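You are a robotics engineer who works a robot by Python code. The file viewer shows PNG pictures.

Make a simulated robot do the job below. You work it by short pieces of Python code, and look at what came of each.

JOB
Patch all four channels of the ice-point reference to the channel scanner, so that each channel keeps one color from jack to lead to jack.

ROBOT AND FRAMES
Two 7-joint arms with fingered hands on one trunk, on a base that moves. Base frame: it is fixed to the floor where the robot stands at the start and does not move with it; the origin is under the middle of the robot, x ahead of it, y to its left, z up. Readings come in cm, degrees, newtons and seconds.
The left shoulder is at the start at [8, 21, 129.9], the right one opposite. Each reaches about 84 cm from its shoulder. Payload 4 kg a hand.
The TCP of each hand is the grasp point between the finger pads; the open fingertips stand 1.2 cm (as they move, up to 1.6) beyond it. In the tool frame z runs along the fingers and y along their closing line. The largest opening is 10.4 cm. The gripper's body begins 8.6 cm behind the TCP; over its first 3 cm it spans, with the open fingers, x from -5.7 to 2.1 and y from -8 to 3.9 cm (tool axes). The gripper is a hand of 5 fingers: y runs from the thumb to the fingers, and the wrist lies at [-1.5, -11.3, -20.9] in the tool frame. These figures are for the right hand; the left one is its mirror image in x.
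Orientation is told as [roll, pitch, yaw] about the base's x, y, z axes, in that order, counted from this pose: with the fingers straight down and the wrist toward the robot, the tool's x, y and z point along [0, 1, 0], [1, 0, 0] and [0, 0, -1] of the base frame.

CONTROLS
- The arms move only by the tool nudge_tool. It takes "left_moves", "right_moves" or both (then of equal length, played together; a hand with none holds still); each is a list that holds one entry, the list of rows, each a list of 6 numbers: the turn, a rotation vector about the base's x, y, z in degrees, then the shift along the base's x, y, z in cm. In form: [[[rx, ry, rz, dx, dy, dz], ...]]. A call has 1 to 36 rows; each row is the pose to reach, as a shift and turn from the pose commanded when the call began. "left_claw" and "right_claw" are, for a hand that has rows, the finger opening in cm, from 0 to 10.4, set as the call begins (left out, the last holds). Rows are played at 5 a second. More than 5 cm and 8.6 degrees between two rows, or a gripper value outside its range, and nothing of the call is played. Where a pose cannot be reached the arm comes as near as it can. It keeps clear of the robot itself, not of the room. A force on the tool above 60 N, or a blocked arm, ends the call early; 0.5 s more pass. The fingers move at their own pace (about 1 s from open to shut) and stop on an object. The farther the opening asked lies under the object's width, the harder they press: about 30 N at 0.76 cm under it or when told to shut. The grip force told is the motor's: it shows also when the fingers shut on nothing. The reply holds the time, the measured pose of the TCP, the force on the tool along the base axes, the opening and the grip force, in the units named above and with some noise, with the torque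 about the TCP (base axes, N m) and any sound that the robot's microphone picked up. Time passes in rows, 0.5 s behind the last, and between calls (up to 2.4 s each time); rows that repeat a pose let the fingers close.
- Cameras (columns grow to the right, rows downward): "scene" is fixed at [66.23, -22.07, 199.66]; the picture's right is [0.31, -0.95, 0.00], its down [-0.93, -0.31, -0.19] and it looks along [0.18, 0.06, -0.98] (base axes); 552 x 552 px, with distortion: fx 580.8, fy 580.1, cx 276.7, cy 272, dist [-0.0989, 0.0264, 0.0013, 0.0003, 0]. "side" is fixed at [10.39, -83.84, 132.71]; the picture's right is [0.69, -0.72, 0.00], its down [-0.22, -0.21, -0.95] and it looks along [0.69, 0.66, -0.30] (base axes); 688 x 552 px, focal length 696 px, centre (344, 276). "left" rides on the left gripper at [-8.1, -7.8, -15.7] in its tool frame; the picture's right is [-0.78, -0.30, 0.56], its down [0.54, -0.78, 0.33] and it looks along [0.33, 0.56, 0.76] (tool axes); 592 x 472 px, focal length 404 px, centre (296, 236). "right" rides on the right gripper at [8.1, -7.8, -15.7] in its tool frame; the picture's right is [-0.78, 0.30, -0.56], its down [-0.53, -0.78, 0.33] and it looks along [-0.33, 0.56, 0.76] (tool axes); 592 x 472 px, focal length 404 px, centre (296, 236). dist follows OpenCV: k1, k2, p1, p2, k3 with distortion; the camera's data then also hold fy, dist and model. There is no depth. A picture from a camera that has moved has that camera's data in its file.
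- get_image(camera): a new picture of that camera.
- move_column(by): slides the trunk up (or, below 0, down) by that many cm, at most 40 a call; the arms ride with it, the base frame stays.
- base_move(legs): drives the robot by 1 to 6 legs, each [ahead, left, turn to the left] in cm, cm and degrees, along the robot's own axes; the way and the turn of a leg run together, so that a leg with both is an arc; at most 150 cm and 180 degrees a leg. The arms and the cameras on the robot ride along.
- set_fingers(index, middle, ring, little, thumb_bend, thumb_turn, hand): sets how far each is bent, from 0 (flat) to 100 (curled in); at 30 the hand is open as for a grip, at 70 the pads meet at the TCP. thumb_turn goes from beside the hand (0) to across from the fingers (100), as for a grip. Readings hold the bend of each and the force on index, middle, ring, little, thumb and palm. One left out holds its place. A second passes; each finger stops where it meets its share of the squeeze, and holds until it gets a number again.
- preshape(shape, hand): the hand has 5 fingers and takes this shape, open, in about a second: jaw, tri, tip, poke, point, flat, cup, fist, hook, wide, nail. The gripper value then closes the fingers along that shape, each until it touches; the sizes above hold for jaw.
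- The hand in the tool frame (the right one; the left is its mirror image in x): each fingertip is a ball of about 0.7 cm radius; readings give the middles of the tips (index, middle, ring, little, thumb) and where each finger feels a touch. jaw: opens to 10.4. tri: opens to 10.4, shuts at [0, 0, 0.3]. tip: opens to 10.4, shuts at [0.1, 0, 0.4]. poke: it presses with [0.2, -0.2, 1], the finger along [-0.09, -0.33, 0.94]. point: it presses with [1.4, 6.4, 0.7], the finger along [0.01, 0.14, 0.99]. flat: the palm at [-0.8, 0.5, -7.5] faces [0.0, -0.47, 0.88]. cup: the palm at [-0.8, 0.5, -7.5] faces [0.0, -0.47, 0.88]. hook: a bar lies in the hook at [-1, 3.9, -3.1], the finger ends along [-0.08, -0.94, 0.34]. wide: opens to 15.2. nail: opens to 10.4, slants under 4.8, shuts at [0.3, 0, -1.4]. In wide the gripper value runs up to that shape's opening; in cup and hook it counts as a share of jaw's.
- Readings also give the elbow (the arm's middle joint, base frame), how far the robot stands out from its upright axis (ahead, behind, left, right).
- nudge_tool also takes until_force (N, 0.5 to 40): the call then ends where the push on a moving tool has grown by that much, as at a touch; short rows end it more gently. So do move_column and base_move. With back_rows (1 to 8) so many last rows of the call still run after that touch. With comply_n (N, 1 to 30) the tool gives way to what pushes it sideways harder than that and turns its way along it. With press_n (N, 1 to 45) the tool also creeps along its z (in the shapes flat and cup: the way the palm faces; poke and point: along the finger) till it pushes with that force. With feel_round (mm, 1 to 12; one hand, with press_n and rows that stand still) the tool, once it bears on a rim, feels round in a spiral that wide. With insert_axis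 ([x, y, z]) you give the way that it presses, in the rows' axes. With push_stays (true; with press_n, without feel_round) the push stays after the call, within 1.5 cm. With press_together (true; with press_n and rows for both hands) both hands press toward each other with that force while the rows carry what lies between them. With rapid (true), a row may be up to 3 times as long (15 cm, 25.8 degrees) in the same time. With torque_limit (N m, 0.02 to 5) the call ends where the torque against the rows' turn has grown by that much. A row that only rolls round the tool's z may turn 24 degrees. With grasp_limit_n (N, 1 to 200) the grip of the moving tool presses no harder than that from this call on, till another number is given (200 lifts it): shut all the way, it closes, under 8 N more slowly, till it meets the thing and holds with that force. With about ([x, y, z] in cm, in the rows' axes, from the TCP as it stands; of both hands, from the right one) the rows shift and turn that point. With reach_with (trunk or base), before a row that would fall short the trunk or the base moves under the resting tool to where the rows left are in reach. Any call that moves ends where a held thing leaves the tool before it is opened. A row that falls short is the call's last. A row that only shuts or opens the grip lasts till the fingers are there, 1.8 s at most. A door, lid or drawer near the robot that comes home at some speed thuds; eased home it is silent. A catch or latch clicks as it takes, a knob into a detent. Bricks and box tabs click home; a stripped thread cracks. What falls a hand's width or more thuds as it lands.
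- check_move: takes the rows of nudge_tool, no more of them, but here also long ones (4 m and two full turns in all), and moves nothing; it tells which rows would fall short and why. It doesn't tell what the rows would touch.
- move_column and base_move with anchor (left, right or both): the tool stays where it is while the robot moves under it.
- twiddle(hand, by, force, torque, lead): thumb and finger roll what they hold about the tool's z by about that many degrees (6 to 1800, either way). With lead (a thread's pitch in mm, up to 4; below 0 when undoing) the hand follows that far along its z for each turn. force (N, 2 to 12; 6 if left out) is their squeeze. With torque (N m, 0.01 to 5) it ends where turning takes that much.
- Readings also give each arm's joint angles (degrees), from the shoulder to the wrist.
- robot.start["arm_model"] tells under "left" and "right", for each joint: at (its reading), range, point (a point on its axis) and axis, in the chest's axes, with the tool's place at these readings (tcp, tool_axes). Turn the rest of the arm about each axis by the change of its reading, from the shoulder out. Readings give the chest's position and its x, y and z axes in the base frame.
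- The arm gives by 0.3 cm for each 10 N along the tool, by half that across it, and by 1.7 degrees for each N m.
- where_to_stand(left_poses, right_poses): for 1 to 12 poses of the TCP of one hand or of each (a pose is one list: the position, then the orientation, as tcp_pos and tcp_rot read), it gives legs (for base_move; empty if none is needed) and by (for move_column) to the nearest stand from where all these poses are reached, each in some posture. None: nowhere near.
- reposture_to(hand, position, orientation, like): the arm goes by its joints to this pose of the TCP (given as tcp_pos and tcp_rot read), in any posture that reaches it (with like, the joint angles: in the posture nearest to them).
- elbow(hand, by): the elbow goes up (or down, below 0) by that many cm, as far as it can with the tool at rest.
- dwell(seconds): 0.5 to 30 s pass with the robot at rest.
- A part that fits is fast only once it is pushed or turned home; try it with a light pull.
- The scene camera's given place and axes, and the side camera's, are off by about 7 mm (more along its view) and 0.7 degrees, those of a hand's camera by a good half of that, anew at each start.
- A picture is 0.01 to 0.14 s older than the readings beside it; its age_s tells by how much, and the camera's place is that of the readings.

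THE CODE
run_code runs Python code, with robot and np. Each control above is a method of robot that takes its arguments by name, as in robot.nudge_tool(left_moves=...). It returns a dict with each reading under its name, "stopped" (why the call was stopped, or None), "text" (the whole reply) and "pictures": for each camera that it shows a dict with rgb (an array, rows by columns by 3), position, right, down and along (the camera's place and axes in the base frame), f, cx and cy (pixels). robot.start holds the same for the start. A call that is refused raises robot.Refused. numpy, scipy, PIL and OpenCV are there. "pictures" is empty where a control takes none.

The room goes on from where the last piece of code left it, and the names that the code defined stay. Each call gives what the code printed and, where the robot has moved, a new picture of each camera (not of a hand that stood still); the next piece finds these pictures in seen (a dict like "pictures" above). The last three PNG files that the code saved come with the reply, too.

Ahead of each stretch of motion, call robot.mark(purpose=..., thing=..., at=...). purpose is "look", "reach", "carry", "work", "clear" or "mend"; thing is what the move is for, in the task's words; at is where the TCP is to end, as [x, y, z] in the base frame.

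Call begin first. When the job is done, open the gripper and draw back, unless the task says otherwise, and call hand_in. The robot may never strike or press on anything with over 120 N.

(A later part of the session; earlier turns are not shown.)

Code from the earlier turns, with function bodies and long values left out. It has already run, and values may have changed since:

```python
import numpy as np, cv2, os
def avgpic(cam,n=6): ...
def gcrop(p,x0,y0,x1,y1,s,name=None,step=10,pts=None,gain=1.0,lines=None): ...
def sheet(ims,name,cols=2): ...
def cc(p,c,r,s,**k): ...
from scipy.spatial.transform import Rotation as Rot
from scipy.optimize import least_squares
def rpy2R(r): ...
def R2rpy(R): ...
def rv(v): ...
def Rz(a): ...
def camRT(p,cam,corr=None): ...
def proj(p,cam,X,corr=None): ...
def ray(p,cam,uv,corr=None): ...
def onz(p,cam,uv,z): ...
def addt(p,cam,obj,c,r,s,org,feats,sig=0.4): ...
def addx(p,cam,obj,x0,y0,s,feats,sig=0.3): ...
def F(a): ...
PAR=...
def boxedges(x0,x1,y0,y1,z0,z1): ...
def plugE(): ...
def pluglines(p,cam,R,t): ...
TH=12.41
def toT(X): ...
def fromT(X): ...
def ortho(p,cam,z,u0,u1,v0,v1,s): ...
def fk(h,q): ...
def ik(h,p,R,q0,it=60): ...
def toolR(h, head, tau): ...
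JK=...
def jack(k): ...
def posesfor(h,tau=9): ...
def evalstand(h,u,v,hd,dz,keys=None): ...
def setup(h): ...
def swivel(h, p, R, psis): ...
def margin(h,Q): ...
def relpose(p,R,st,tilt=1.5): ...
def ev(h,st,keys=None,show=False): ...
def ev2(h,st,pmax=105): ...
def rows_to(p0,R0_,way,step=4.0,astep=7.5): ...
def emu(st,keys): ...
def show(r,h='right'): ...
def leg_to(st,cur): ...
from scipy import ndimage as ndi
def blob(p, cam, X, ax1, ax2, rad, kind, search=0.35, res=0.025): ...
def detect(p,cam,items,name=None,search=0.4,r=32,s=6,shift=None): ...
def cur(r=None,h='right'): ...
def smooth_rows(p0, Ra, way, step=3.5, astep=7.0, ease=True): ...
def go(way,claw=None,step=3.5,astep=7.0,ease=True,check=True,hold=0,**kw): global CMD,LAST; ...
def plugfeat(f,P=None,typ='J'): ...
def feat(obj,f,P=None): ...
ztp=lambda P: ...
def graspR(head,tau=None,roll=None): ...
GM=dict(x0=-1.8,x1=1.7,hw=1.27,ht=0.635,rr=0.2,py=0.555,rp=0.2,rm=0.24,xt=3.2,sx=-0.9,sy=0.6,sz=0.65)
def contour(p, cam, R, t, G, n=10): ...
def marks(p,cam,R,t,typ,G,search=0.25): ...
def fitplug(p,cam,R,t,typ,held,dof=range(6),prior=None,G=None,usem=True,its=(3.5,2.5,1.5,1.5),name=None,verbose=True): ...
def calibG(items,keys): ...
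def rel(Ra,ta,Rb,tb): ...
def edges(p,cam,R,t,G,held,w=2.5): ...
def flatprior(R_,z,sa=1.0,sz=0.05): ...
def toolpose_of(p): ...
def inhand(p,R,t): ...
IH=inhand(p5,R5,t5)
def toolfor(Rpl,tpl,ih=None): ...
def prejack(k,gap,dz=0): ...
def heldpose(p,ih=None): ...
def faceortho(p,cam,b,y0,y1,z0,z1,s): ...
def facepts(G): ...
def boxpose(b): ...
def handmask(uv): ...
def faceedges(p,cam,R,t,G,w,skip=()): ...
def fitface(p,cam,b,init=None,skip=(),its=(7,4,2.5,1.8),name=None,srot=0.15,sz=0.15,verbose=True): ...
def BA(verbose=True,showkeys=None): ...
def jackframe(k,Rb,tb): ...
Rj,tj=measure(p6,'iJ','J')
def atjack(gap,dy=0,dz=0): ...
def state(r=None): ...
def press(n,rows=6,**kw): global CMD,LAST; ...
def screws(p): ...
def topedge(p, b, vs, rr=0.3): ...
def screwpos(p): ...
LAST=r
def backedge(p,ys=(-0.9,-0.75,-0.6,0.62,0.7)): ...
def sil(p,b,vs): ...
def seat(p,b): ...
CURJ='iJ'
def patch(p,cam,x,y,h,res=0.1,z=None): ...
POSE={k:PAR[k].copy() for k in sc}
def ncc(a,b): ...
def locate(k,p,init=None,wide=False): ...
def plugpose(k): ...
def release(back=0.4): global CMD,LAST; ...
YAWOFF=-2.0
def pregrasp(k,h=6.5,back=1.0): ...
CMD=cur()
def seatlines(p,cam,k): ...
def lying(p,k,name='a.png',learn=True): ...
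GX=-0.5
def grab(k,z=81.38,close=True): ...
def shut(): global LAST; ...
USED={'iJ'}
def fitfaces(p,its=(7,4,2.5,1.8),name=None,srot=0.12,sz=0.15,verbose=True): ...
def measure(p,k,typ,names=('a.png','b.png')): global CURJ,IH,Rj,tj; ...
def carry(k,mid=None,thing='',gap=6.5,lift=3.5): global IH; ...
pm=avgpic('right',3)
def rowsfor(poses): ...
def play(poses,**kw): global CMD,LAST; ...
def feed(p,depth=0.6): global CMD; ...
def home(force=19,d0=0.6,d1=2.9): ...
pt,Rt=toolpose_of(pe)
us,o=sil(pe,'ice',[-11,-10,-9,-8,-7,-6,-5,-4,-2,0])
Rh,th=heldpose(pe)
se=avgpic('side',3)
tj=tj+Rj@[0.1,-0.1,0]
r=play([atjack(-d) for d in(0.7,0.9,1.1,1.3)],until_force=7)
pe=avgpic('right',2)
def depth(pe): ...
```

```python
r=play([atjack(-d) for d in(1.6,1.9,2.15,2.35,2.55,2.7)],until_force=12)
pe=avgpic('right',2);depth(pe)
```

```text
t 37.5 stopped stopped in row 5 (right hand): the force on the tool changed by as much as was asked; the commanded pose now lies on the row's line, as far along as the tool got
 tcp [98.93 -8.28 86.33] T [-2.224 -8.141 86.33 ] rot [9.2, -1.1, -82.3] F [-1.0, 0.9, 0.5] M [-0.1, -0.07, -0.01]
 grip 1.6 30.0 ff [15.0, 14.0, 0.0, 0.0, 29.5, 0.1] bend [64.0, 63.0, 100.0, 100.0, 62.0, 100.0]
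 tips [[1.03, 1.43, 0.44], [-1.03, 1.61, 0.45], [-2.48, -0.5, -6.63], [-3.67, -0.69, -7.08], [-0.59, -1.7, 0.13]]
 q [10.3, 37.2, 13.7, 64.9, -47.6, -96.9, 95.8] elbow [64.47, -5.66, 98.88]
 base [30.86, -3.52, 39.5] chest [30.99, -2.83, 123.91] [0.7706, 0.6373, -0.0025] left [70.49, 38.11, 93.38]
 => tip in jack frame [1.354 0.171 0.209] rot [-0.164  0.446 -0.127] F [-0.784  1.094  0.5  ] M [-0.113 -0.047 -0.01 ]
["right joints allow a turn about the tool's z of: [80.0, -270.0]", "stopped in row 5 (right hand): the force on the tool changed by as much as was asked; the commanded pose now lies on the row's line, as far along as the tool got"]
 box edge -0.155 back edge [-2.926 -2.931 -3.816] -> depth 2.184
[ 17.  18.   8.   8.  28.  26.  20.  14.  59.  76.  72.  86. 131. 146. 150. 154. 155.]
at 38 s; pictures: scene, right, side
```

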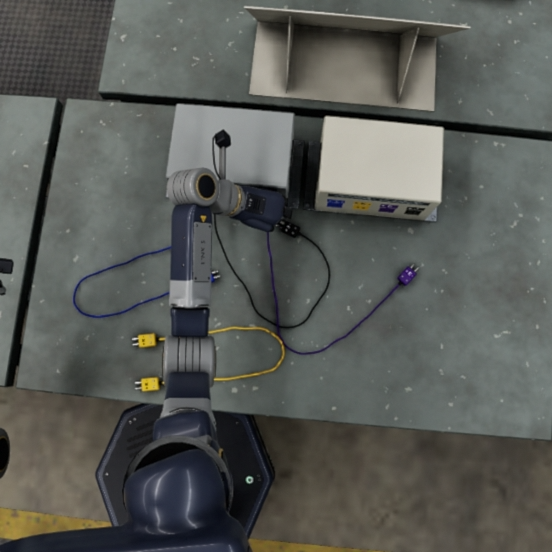

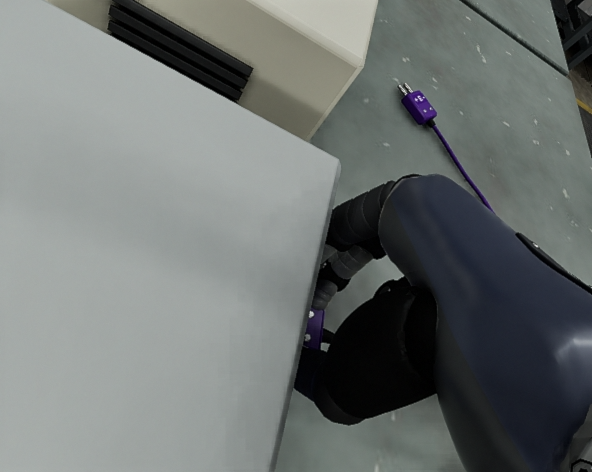

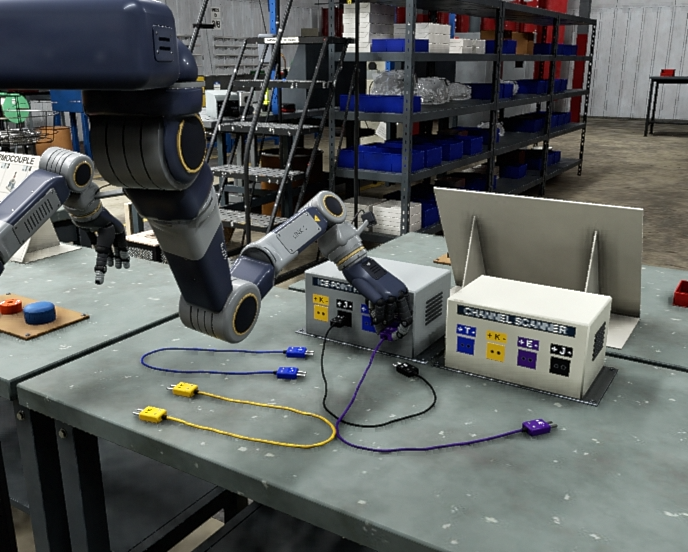

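```python
def marksabs(p,d=1.2):
    # screws on the plane of a level, inserted plug
    t=tj+Rj@[-3.2+d,0,0];m=marks(p,'right',Rj,t,'E',GM,0.6)[:2]
    return [(a[0],Rj.T@(onz(p,'right',a[2],tj[2]+0.63)-tj)) for a in m]
print(marksabs(pe), Rj.T@(tj-jack(CURJ)))
pt,Rt=toolpose_of(pe);print(Rj.T@(pt-tj))
gcrop(pe,270,240,370,380,9,'a.png',gain=1.7,lines=pluglines(pe,'right',Rj,tj+Rj@[-1.7,0,0]))
se2=avgpic('side',3)
sheet([cc(q,proj(se,'side',jack('iE'))[0]+[-5,3],22,18,gain=1.8,pts=[proj(se,'side',jack('iE')+Rj@[-4.1+d,y,0.63])[0] for y in(0.6,-0.6) for d in(1.0,1.5)]) for q in(se,se2)],'b.png',2)
```

```text
[('s+', array([-3.145,  0.368,  0.634])), ('s-', array([-3.059, -0.827,  0.634]))] [ 0.094 -0.163 -0.026]
[-2.088 -0.112  0.768]
at 38 s; pictures: a.png, b.png
```

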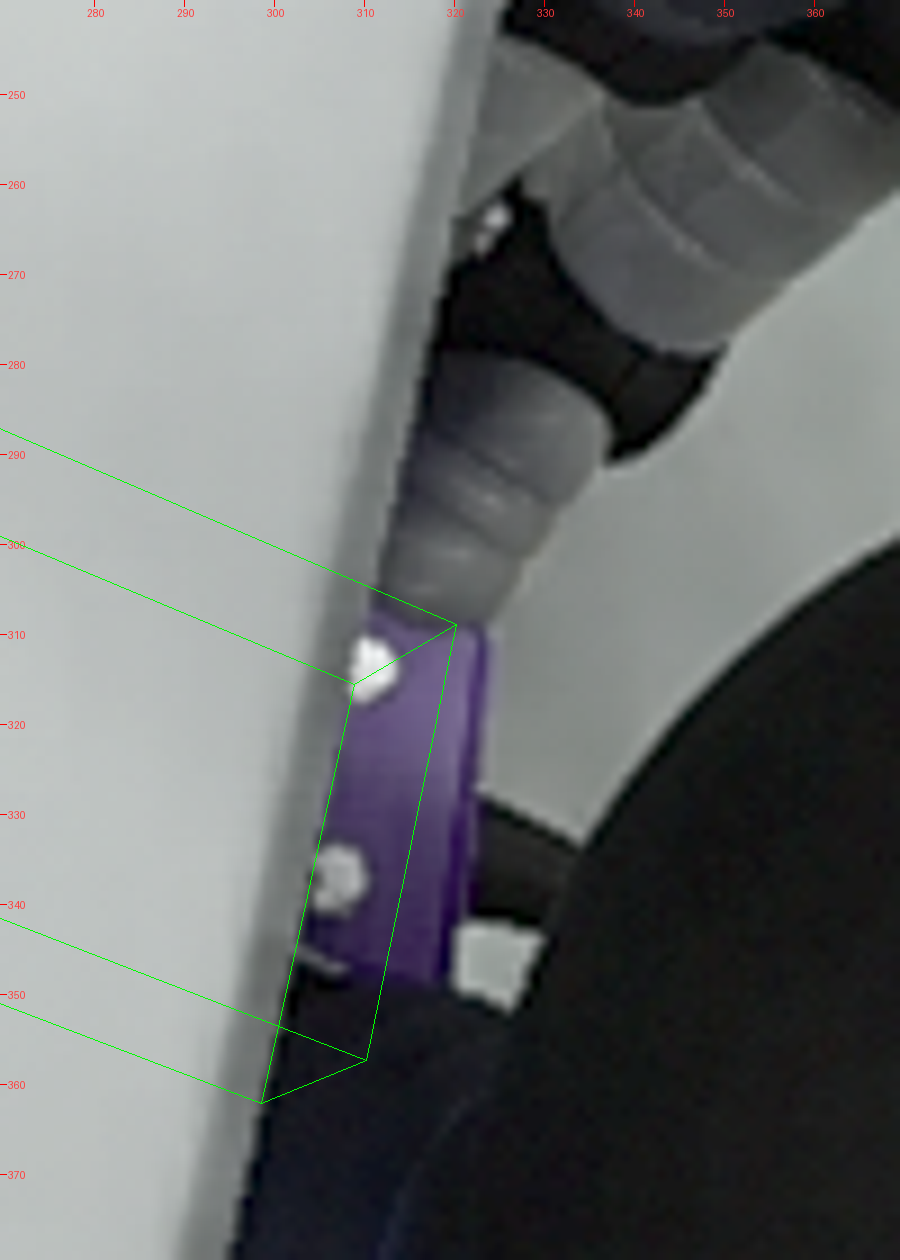

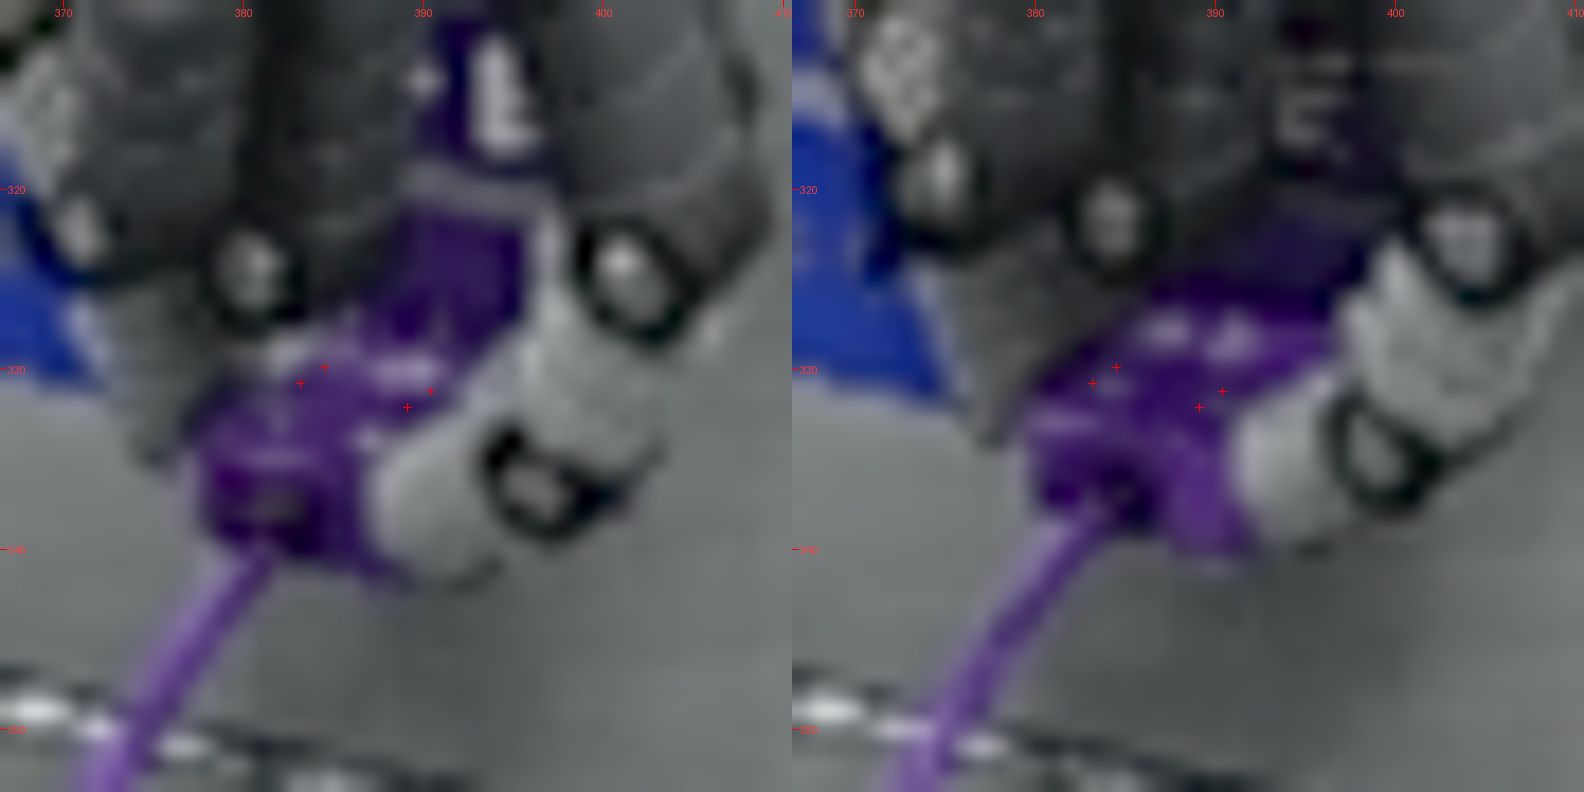

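```python
CMD=toolpose_of(pe);p0,Ra=CMD
def about(rot,d,base=None):
    p0,Ra=base or CMD;D=Rj@rv(rot)@Rj.T
    return tj+D@(p0-tj)+Rj@np.array(d,float),D@Ra
poses=[about([-1,0,-2],[0.05,0.05,0]),about([-2,0,-4],[0.2,0.1,0])]+[about([-2,0,-4],[d,0.1,0]) for d in(0.5,0.8,1.05,1.3,1.5,1.7)]
r=play(poses,until_force=20)
pe=avgpic('right',2);print(marksabs(pe,1.4));depth(pe)
gcrop(pe,270,240,370,380,7,'a.png',gain=1.7,lines=pluglines(pe,'right',Rj,tj+Rj@[-1.7,0,0]))
```

```text
t 39.9 stopped stopped in row 8 (right hand): the force on the tool changed by as much as was asked; the commanded pose now lies on the row's line, as far along as the tool got
 tcp [99.62 -8.13 86.35] T [-1.518 -8.142 86.35 ] rot [9.3, -3.0, -86.6] F [-8.2, -2.4, 3.0] M [0.03, -0.02, -0.1]
 grip 1.52 29.8 ff [14.3, 12.6, 0.1, 0.0, 28.0, 0.0] bend [63.0, 63.0, 100.0, 100.0, 62.0, 100.0]
 tips [[0.9, 1.58, 0.39], [-0.86, 1.66, 0.49], [-2.48, -0.5, -6.63], [-3.67, -0.69, -7.08], [-0.75, -1.64, 0.18]]
 q [10.1, 40.6, 13.4, 58.4, -50.1, -98.1, 101.3] elbow [65.65, -4.78, 99.99]
 base [30.85, -3.52, 39.5] chest [30.94, -2.93, 123.99] [0.7708, 0.6371, -0.0015] left [70.43, 38.1, 93.42]
 => tip in jack frame [ 2.052 -0.128  0.224] rot [-2.052  0.572 -4.428] F [-8.52  -0.587  3.011] M [ 0.025 -0.026 -0.1  ]
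["right joints allow a turn about the tool's z of: [70.0, -270.0]", 'heard: snap', "stopped in row 8 (right hand): the force on the tool changed by as much as was asked; the commanded pose now lies on the row's line, as far along as the tool got"]
[('s-', array([-3.112, -0.824,  0.635])), ('m', array([-1.545, -0.615,  0.632]))]
 box edge -0.1 back edge [-2.904 -2.849 -2.839] -> depth 2.211
[ 42.  40.  39.   4.   2.  29.  59.  54.  97. 127. 136. 139. 142. 143. 145. 145. 146.]
at 40 s; pictures: scene, right, side, a.png
```

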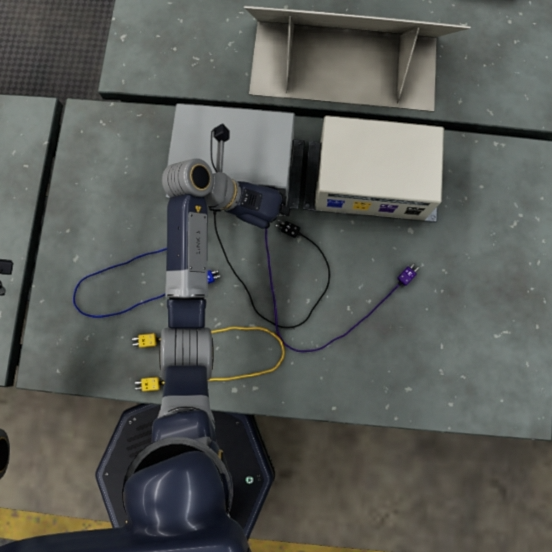

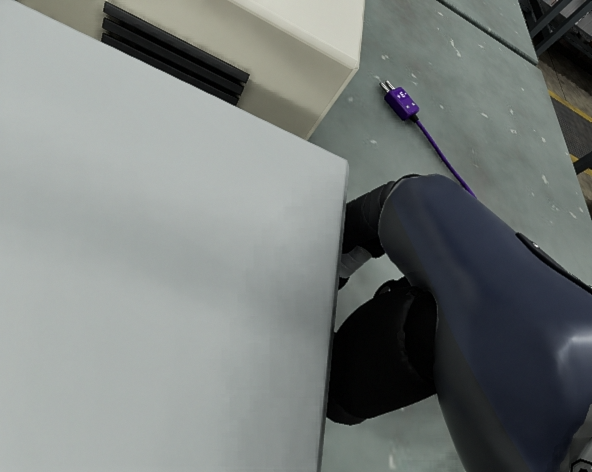

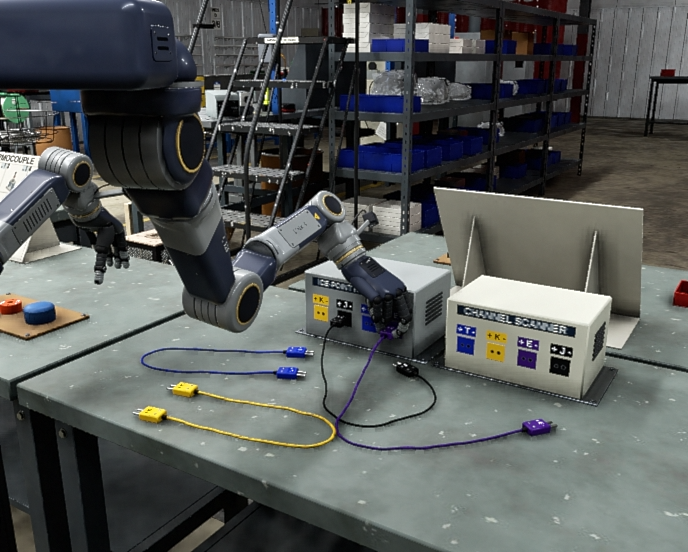

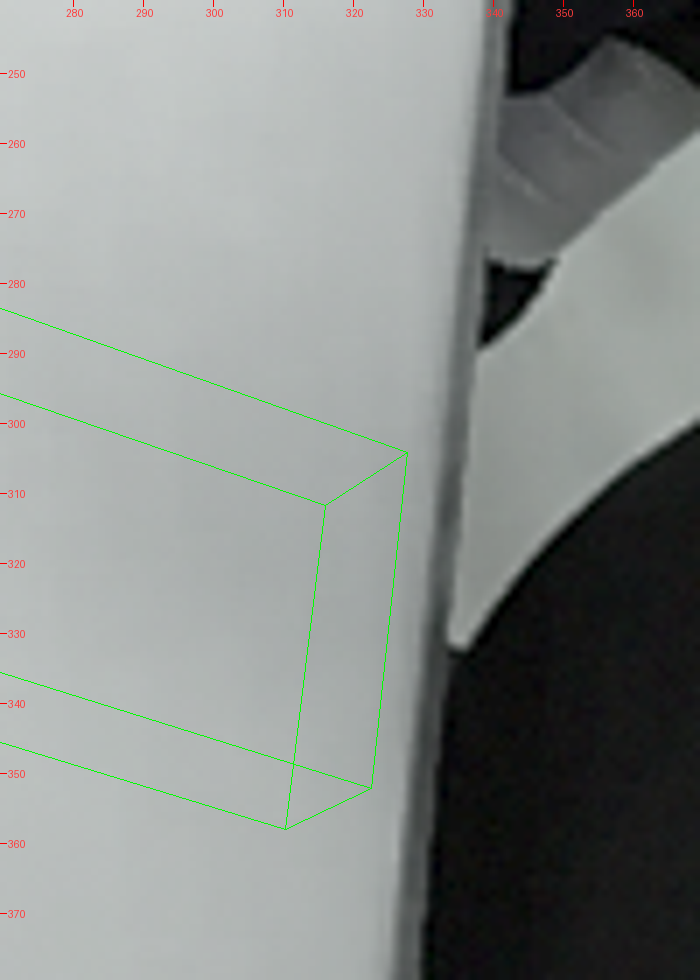

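```python
USED.add('iE')
def release():
    global LAST,CMD
    f=-(Rj.T@np.array(LAST['right_ft_force']))[0]
    if f>3:
        d=-Rj[:,0]*(f-0.5)/17
        r=robot.nudge_tool(right_moves=[[[0.,0.,0.,*map(float,d)]]]);LAST=r
        print('unloaded F',Rj.T@np.array(r['right_ft_force']),'T',toT(cur(r)[0])[0])
    CMD=cur()
def leave(k,thing,mids=(),claw=3.9,**kw):
    robot.mark(purpose='clear',thing='the seated plug',at=[float(x) for x in CMD[0]+Rj@[-1.2,0,1.8]])
    release()
    robot.mark(purpose='reach',thing=thing,at=[float(x) for x in plugpose(k)[1]+[0,0,0.7]])
    p,R=CMD;pg=pregrasp(k,**kw);w=Rot.from_matrix(pg[1]@R.T).as_rotvec(degrees=True)
    way=[(p+Rj@[-1.0,0,2.2],R)]+[(fromT([u,v,z]),rv(w*f)@R) for f,u,v,z in mids]+[pg]
    return go(way,claw=claw,step=3.8)
c12=avgpic('scene',2);locate('E2',c12,wide=True)
r=leave('E2','other plug of the purple lead',[(0.1,-6,-11,90.5)])
pg=avgpic('right',2);CMD=toolpose_of(pg);R1,t1=lying(pg,'E2')
c13=avgpic('scene',3);s13=avgpic('side',3)
sheet([cc(c13,proj(c13,'scene',jack('iE'))[0]+[0,5],20,16,gain=1.8,lines=seatlines(c13,'scene','iE')),cc(s13,proj(s13,'side',jack('iE'))[0]+[-5,3],20,16,gain=1.8,lines=seatlines(s13,'side','iE'))],'b.png',2)
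```

```text
E2 [ 95.355 -40.107 -27.06 ] T [-12.556 -38.456] -39.5 ncc 0.985
unloaded F [-1.309 -0.838  0.902] T [-1.639 -7.993 86.25 ]
rows 11 err [-0.029  0.005 -0.084] [ 0.311 -0.058  0.256]
t 42.9 stopped None
 tcp [ 93.99 -39.42  87.74] T [-13.741 -37.491  87.74 ] rot [7.9, -2.2, -118.8] F [-0.4, 0.7, 0.2] M [-0.01, -0.01, -0.01]
 grip 3.95 0.0 ff [0.0, 0.1, 0.1, 0.0, 0.0, 0.0] bend [55.0, 55.0, 95.0, 96.0, 54.0, 100.0]
 tips [[0.93, 2.69, 0.36], [-0.95, 2.73, 0.42], [-2.46, -0.69, -5.59], [-3.73, -0.86, -6.24], [-0.14, -2.79, 0.25]]
 q [42.2, 42.9, 25.0, 60.7, -56.7, -94.3, 91.5] elbow [69.16, -14.14, 100.61]
 base [30.84, -3.52, 39.5] chest [31.08, -3.06, 123.93] [0.7709, 0.6369, -0.0024] left [70.58, 38.14, 93.43]
  fit n 93 2 rms 0.49 sd [0.202 0.005 0.004] marks [-0.2  0.4  0.2 -0.2]
E2 change [ 0.     0.     1.243  0.344 -0.001  0.   ]
{'p': (0.5849209304899026, 0.6728941808175299), 'm': (0.5330895249848305, -0.7526413856539913)}
at 43 s; pictures: scene, right, side, a.png, b.png
```

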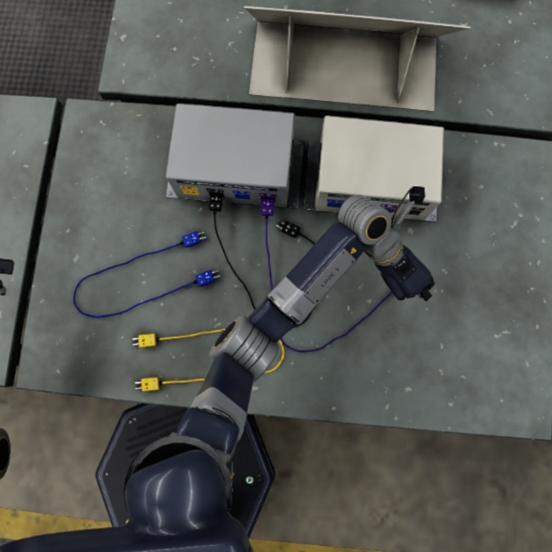

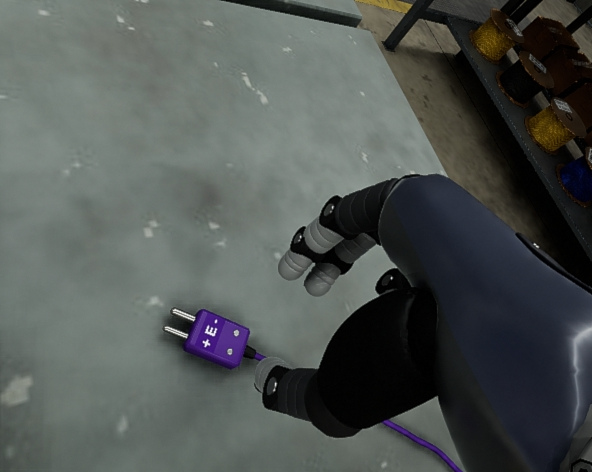

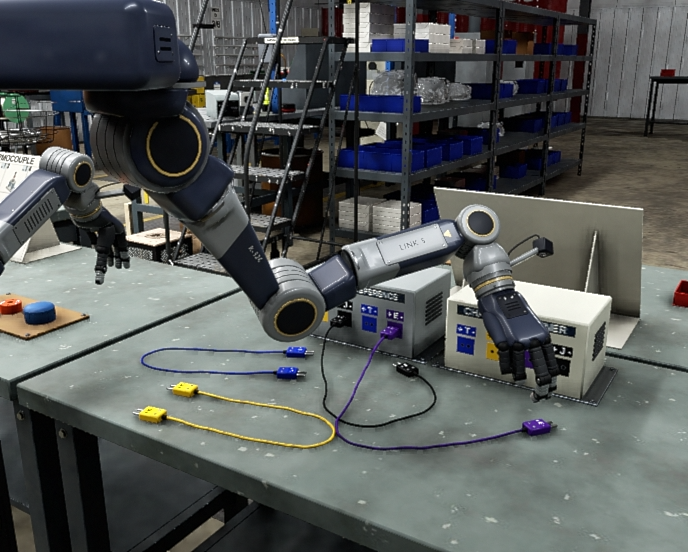

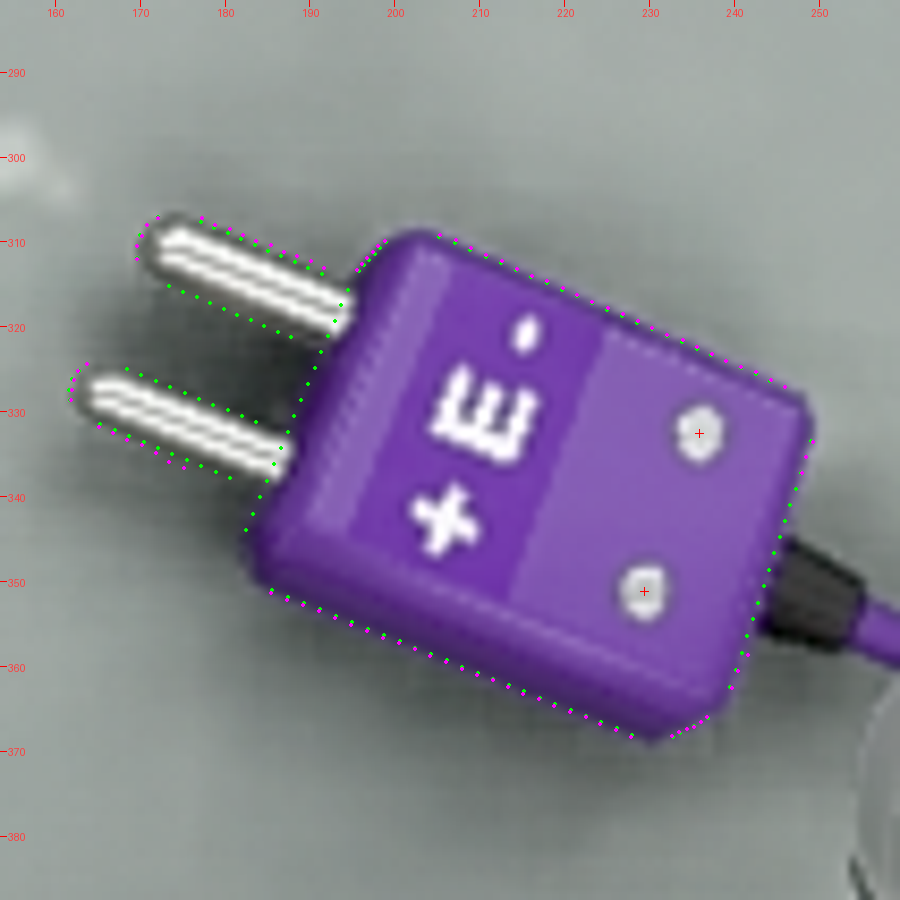

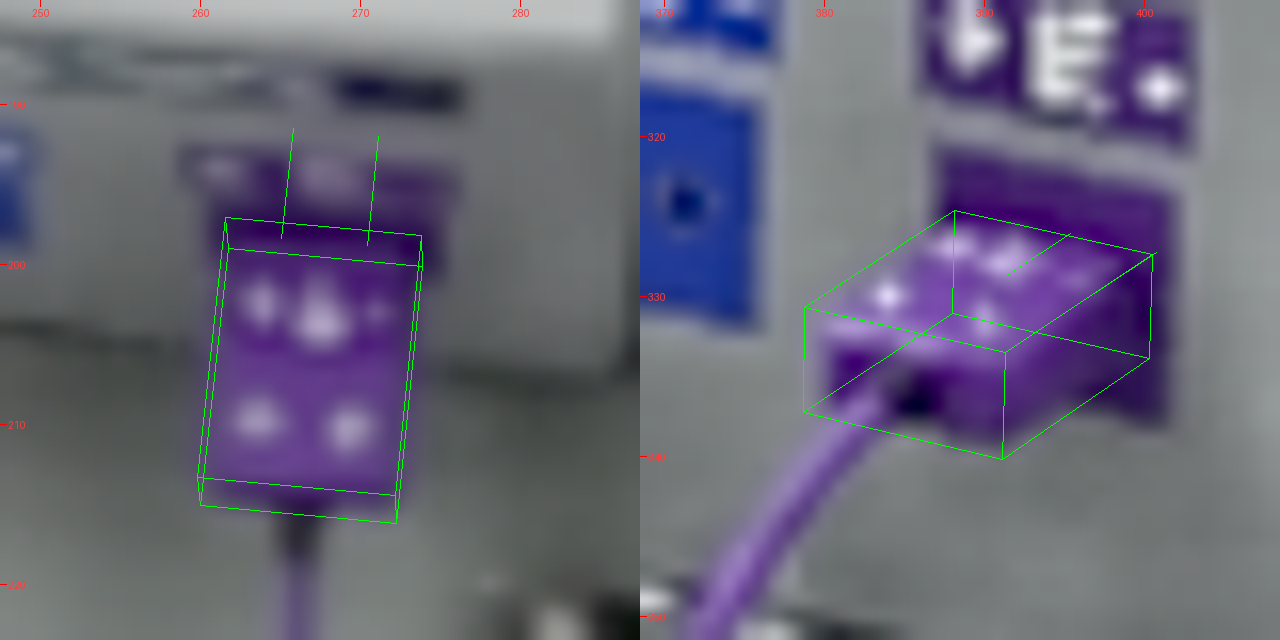

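```python
def shut():
    global LAST
    r=robot.nudge_tool(right_moves=[[[0,0,0,0,0,-0.02],[0,0,0,0,0,-0.04],[0,0,0,0,0,-0.05]]],right_claw=0);LAST=r;show(r)
    return r
ROLL=-3.5
IH0=IH
pa=grab('E2',z=81.42)
ok=pa is not None and 1.2<LAST['right_grip_width']<2.3 and min(LAST['right_finger forces'][:2])>7
print(ok)
if ok:
    pb=avgpic('right',2);Rp,tp=plugpose('E2');Rh,th=heldpose(pb)
    R1,t1=fitplug(pb,'right',Rh,th,'E',True,its=(5,4,3,2,1.5),prior=flatprior(np.eye(3),th[2],1.5,0.15));IH=inhand(pb,R1,t1);print(rel(Rp,tp,R1,t1))
    r=carry('sE',None,'plug of the purple lead to the purple jack of the channel scanner',lift=3.0)
    pm=avgpic('right',3);measure(pm,'sE','E')
```

```text
rows 4 err [-0.041 -0.143  0.21 ] [-0.265  0.14  -0.183]
t 44.0 stopped None
 tcp [ 95.17 -40.19  81.63] T [-12.754 -38.497  81.63 ] rot [8.0, -3.8, -118.0] F [-0.6, 0.5, 0.4] M [-0.01, 0.02, -0.02]
 grip 3.95 0.0 ff [0.0, 0.1, 0.0, 0.0, 0.0, 0.1] bend [55.0, 55.0, 95.0, 96.0, 54.0, 100.0]
 tips [[0.93, 2.69, 0.36], [-0.95, 2.73, 0.42], [-2.46, -0.69, -5.59], [-3.73, -0.86, -6.24], [-0.14, -2.79, 0.25]]
 q [44.3, 42.8, 24.3, 47.4, -57.7, -85.5, 100.7] elbow [69.26, -14.74, 100.89]
 base [30.84, -3.52, 39.5] chest [31.07, -3.04, 123.93] [0.7709, 0.6369, -0.0024] left [70.57, 38.15, 93.43]
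t 45.7 stopped None
 tcp [ 95.18 -40.19  81.68] T [-12.744 -38.499  81.68 ] rot [8.0, -3.8, -118.0] F [0.9, 0.3, 1.0] M [-0.02, -0.04, -0.03]
 grip 1.72 30.5 ff [14.6, 12.9, 0.0, 0.1, 28.2, 0.1] bend [64.0, 64.0, 99.0, 99.0, 62.0, 100.0]
 tips [[1.18, 1.45, 0.41], [-0.99, 1.62, 0.25], [-2.49, -0.87, -6.13], [-3.61, -0.8, -6.53], [-0.05, -1.9, 0.31]]
 q [44.3, 42.8, 24.3, 47.6, -57.6, -85.6, 100.6] elbow [69.26, -14.74, 100.89]
 base [30.84, -3.52, 39.5] chest [31.07, -3.04, 123.93] [0.7709, 0.6369, -0.0024] left [70.57, 38.15, 93.43]
True
  fit n 40 4 rms 0.74 sd [0.902 0.497 0.384 0.019 0.027 0.049] marks [-0.1 -0.2 -0.2  1.   0.5  2.5 -0.2 -2.8]
[ 0.387  0.326  2.737 -0.067  0.142  0.103]
rows 8 err [-1.713 -5.711 -2.044] [  0.489   0.569 -32.135]
t 46.9 stopped stopped in row 4 (right hand): the held thing left the tool; the commanded pose is now the measured one
 tcp [ 94.7  -39.73  84.25] T [-13.114 -37.947  84.25 ] rot [7.8, -3.7, -114.8] F [0.0, -0.2, -0.9] M [0.02, 0.02, 0.0]
 grip 0.0 8.6 ff [0.0, 0.1, 0.0, 0.0, 0.0, 0.0] bend [69.0, 70.0, 95.0, 96.0, 70.0, 100.0]
 tips [[0.88, 0.63, 0.4], [-0.87, 0.57, 0.39], [-2.54, -0.69, -5.49], [-3.71, -0.79, -6.23], [-0.05, -0.82, 0.34]]
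 q [42.7, 40.9, 24.0, 56.2, -56.4, -88.1, 93.5] elbow [68.53, -14.31, 99.9]
 base [30.84, -3.52, 39.5] chest [31.13, -3.08, 123.93] [0.771, 0.6369, -0.0025] left [70.61, 38.15, 93.45]
  fit n 29 0 rms 1.31 sd [2.487 8.871 1.392 0.026 0.039 0.151] marks []
 plug change in hand [-21.912   9.714   6.546  -0.244  -0.083   0.212]
  face n [] rms 0.0 x [0. 0. 0. 0. 0. 0.] sd [0.12 0.12 0.12 0.4  0.4  0.15]
Traceback (most recent call last):
  File "code49", line 15, in <module>
    pm=avgpic('right',3);measure(pm,'sE','E')
                         ~~~~~~~^^^^^^^^^^^^^
  File "code41", line 35, in measure
    Rj,tj=jackframe(k,*fitfaces(p,name=names[1])[JK[k][0]]);CURJ=k
                       ~~~~~~~~^^^^^^^^^^^^^^^^^
  File "code41", line 22, in fitfaces
    u=np.concatenate([proj(p,cam,d[1]@pose(x,d[0])[0].T+pose(x,d[0])[1]) for d in data]);U=np.concatenate([d[2] for d in data])
ValueError: need at least one array to concatenate
at 47 s; pictures: scene, right, side, a.png
```

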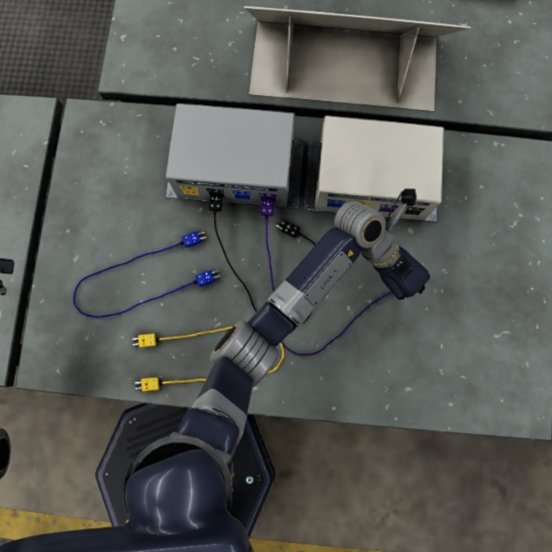

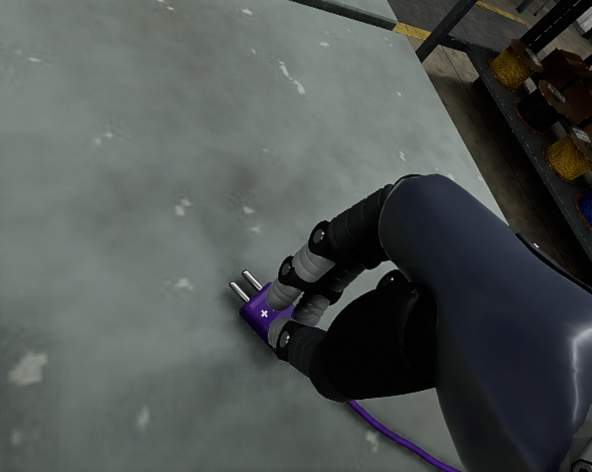

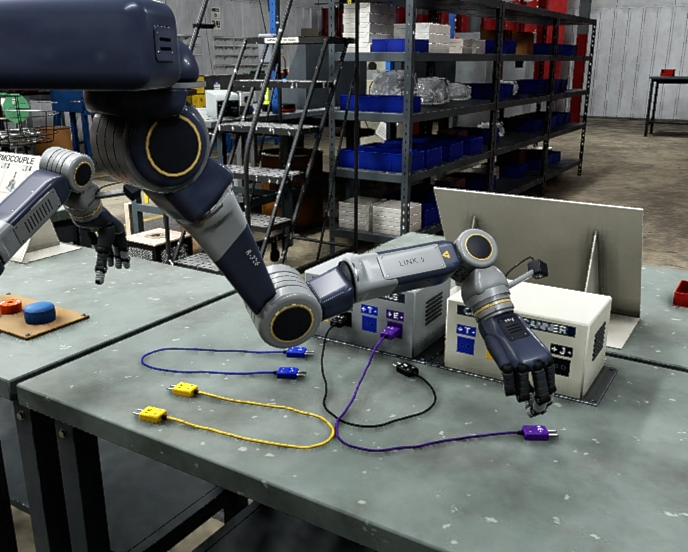

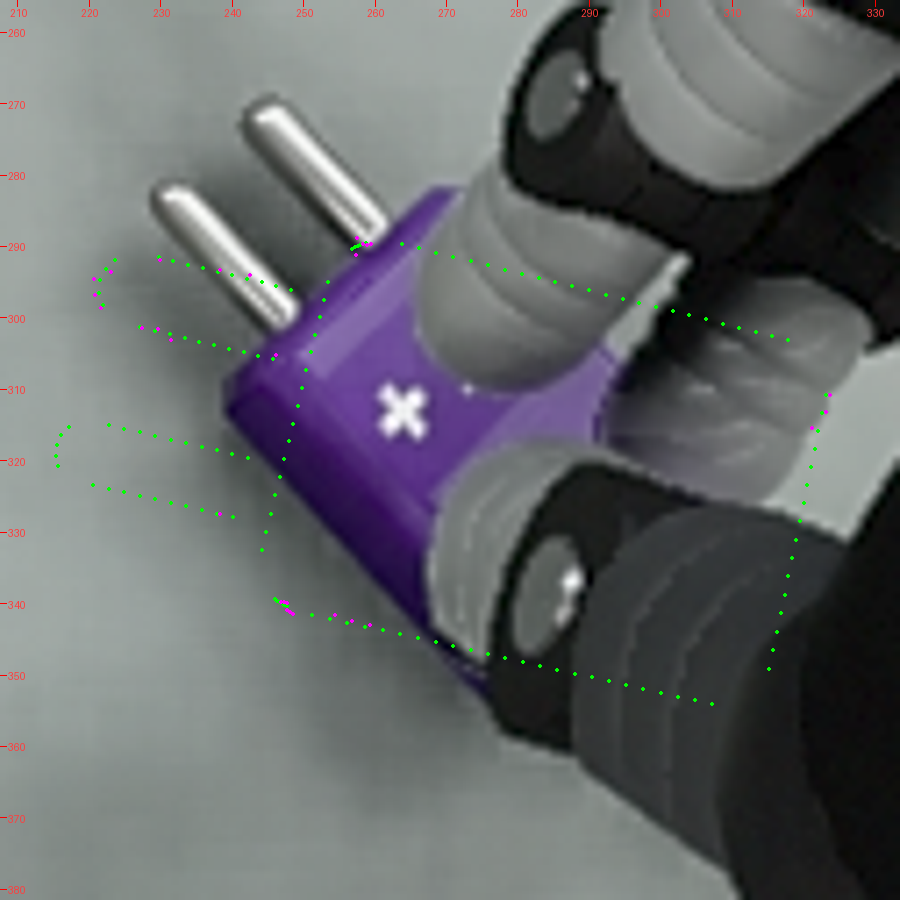

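```python
IH=IH0
px=avgpic('right',2)
zt=PAR['zt'][0]
tpp=onz(px,'right',(229.5,281.5),zt+0.635);tpm=onz(px,'right',(242.5,269.8),zt+0.635);pl=onz(px,'right',(264,313),zt+1.27)
d=tpp-tpm;h=np.degrees(np.arctan2(d[1],d[0]))-90;c=(tpp+tpm)/2-Rz(h)@[3.2,0,0];print(c,h,Rz(h).T@(pl-c))
def res(x):
    R=Rz(x[2]);t=np.array([x[0],x[1],zt+0.635])
    return (proj(px,'right',np.array([[3.2,.555,0],[3.2,-.555,0],[0.58,0.68,0.635]])@R.T+t)-[(229.5,281.5),(242.5,269.8),(264,313)]).ravel()
s=least_squares(res,[c[0],c[1],h]);print(s.x,s.fun);POSE['E2']=s.x;print(toT([*s.x[:2],0]),s.x[2]-TH)
sx=avgpic('side',2)
sheet([cc(px,(270,315),60,7,gain=1.5,lines=pluglines(px,'right',*plugpose('E2'))),cc(sx,(537,432),30,14,gain=1.5,lines=pluglines(sx,'side',*plugpose('E2')))],'a.png',2)
```

```text
[ 93.869 -41.015  80.624] -45.985586373707704 [0.615 0.721 0.635]
[ 93.911 -40.986 -46.88 ] [-0.014 -0.392 -0.18   0.169  0.195  0.21 ]
[[-14.154 -39.004   0.   ]] -59.290239059780774
at 47 s; pictures: a.png
```

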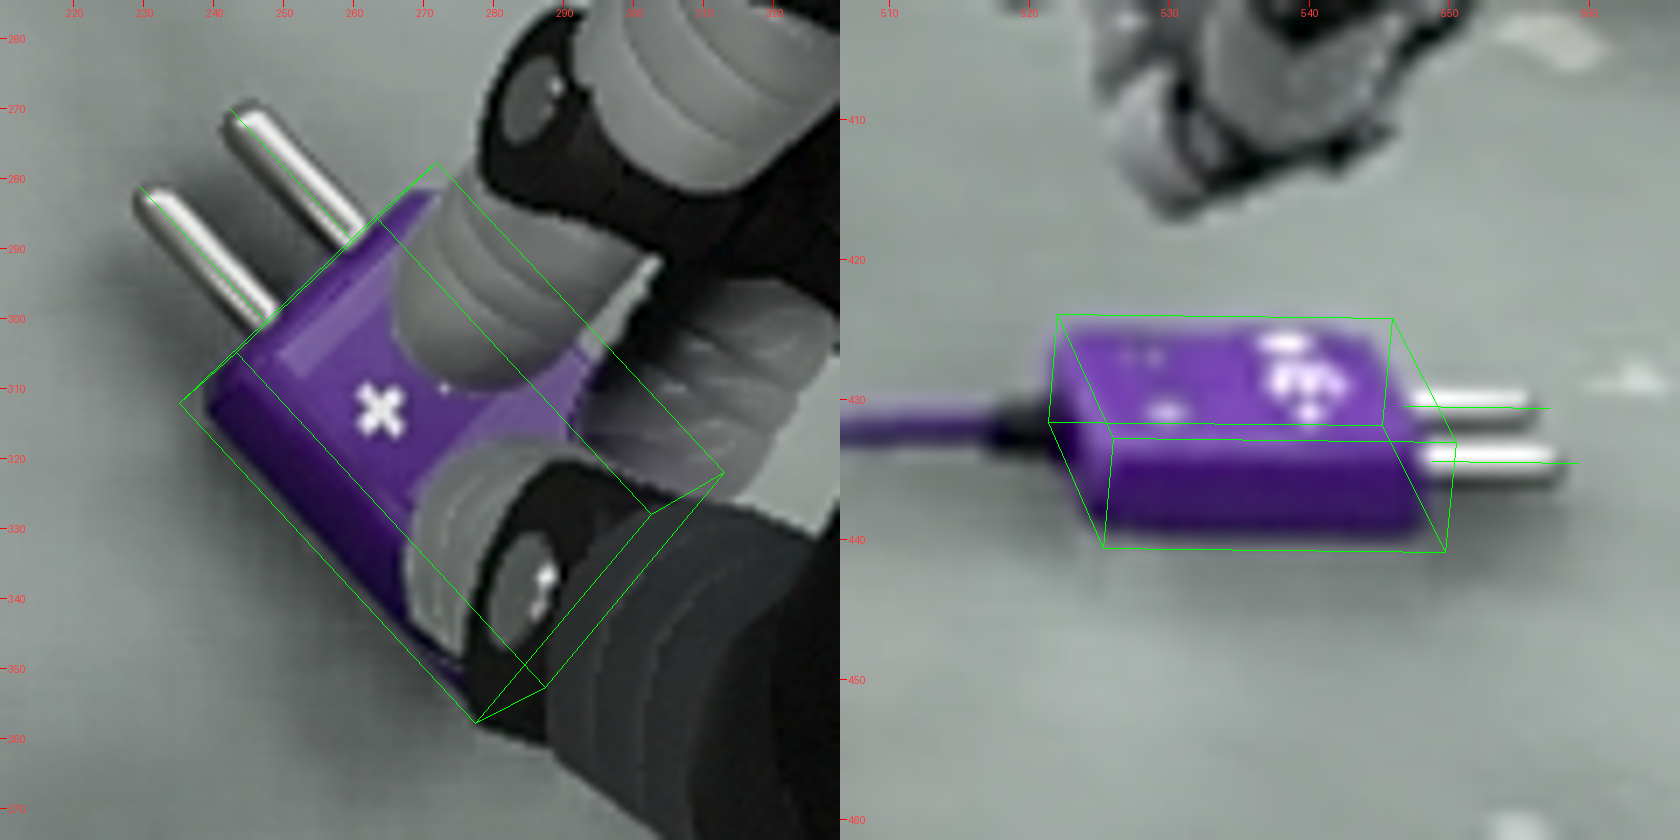

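```python
TAU=7;ROLL=-2.0
def descend(k,claw=None,top=1.9,force=3.0):
    global LAST,CMD
    Rp,tp=plugpose(k);g=tp+Rp@[GX,0,0];Rg=graspR(POSE[k][2]+YAWOFF);p0,Ra=CMD
    w=Rot.from_matrix(Ra@Rg.T).as_rotvec(degrees=True);z0=p0[2];zs=81.35+top
    n=max(2,int(np.ceil(max(np.linalg.norm(np.r_[g[:2],zs]-p0)/0.5,np.linalg.norm(w)/6))));poses=[]
    for i in range(1,n+1):
        f=1-i/n;f2=f*f*(3-2*f);poses.append((np.r_[g[:2]+(p0[:2]-g[:2])*f2,zs+(z0-zs)*f],rv(w*f2)@Rg))
    z=zs
    while z>81.95: z-=0.5;poses.append((np.r_[g[:2],z],Rg))
    while z>80.9: z-=0.2;poses.append((np.r_[g[:2],z],Rg))
    rows=rowsfor(poses);t=robot.check_move(right_moves=[rows])['text']
    if 'every row is in reach' not in t: print(t);raise RuntimeError('not in reach')
    kw={} if claw is None else {'right_claw':claw}
    r=robot.nudge_tool(right_moves=[rows],until_force=force,**kw);LAST=r;CMD=cur(r);show(r);return r
CMD=cur()
robot.mark(purpose='mend',thing='grip the slipped plug of the purple lead anew',at=[float(x) for x in plugpose('E2')[1]+[0,0,0.7]])
r=descend('E2',claw=3.9,top=2.0)
pa=avgpic('right',2)
def height(pa,k):
    Rp,tp=plugpose(k)
    R1,t1=fitplug(pa,'right',Rp,tp,k[0],False,its=(5,3.5,2,1.5),prior=lambda R1,t1: np.degrees(R1[2,:2])/0.3,name='a.png')
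    pt,Rt=toolpose_of(pa);tips=np.array(LAST['right_fingertips'])[[0,1,4]]@Rt.T+pt
    print('tcp in plug frame',R1.T@(pt-t1),'yaw',np.degrees(np.arctan2(*(R1.T@Rt[:,0])[[1,0]])),'\n tips',((tips-t1)@R1).tolist());return R1,t1
R1,t1=height(pa,'E2')
```

```text
t 50.1 stopped stopped in row 13 (right hand): the force on the tool changed by as much as was asked; the commanded pose now lies on the row's line, as far along as the tool got
 tcp [ 93.71 -40.51  81.23] T [-14.248 -38.496  81.23 ] rot [7.3, -1.9, -139.1] F [0.2, -0.1, 1.5] M [0.01, -0.02, 0.0]
 grip 3.75 0.1 ff [0.1, 0.2, 0.0, 0.0, 0.6, 0.0] bend [55.0, 55.0, 95.0, 96.0, 55.0, 100.0]
 tips [[0.94, 2.61, 0.42], [-0.9, 2.56, 0.43], [-2.54, -0.69, -5.49], [-3.71, -0.79, -6.23], [0.0, -2.72, 0.27]]
 q [48.6, 51.9, 27.8, 32.9, -59.5, -93.7, 118.9] elbow [72.68, -16.6, 104.13]
 base [30.84, -3.52, 39.5] chest [31.07, -3.05, 123.92] [0.771, 0.6369, -0.0024] left [70.56, 38.19, 93.45]
  fit n 97 4 rms 0.85 sd [0.5   0.338 0.231 0.015 0.02  0.043] marks [ 3.8  1.7  2.4 -0.4 -0.7  1.8 -0.2 -0.3]
tcp in plug frame [-0.492 -0.006  0.517] yaw -1.0196178049675215 
 tips [[0.43270480458056937, -2.6481501199021156, 0.32334530087308977], [-1.3905615173492192, -2.566149729044592, 0.08469320213667633], [-0.39634816913343546, 2.699111197576641, 0.1377495228183027]]
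at 50 s; pictures: scene, right, side, a.png
```

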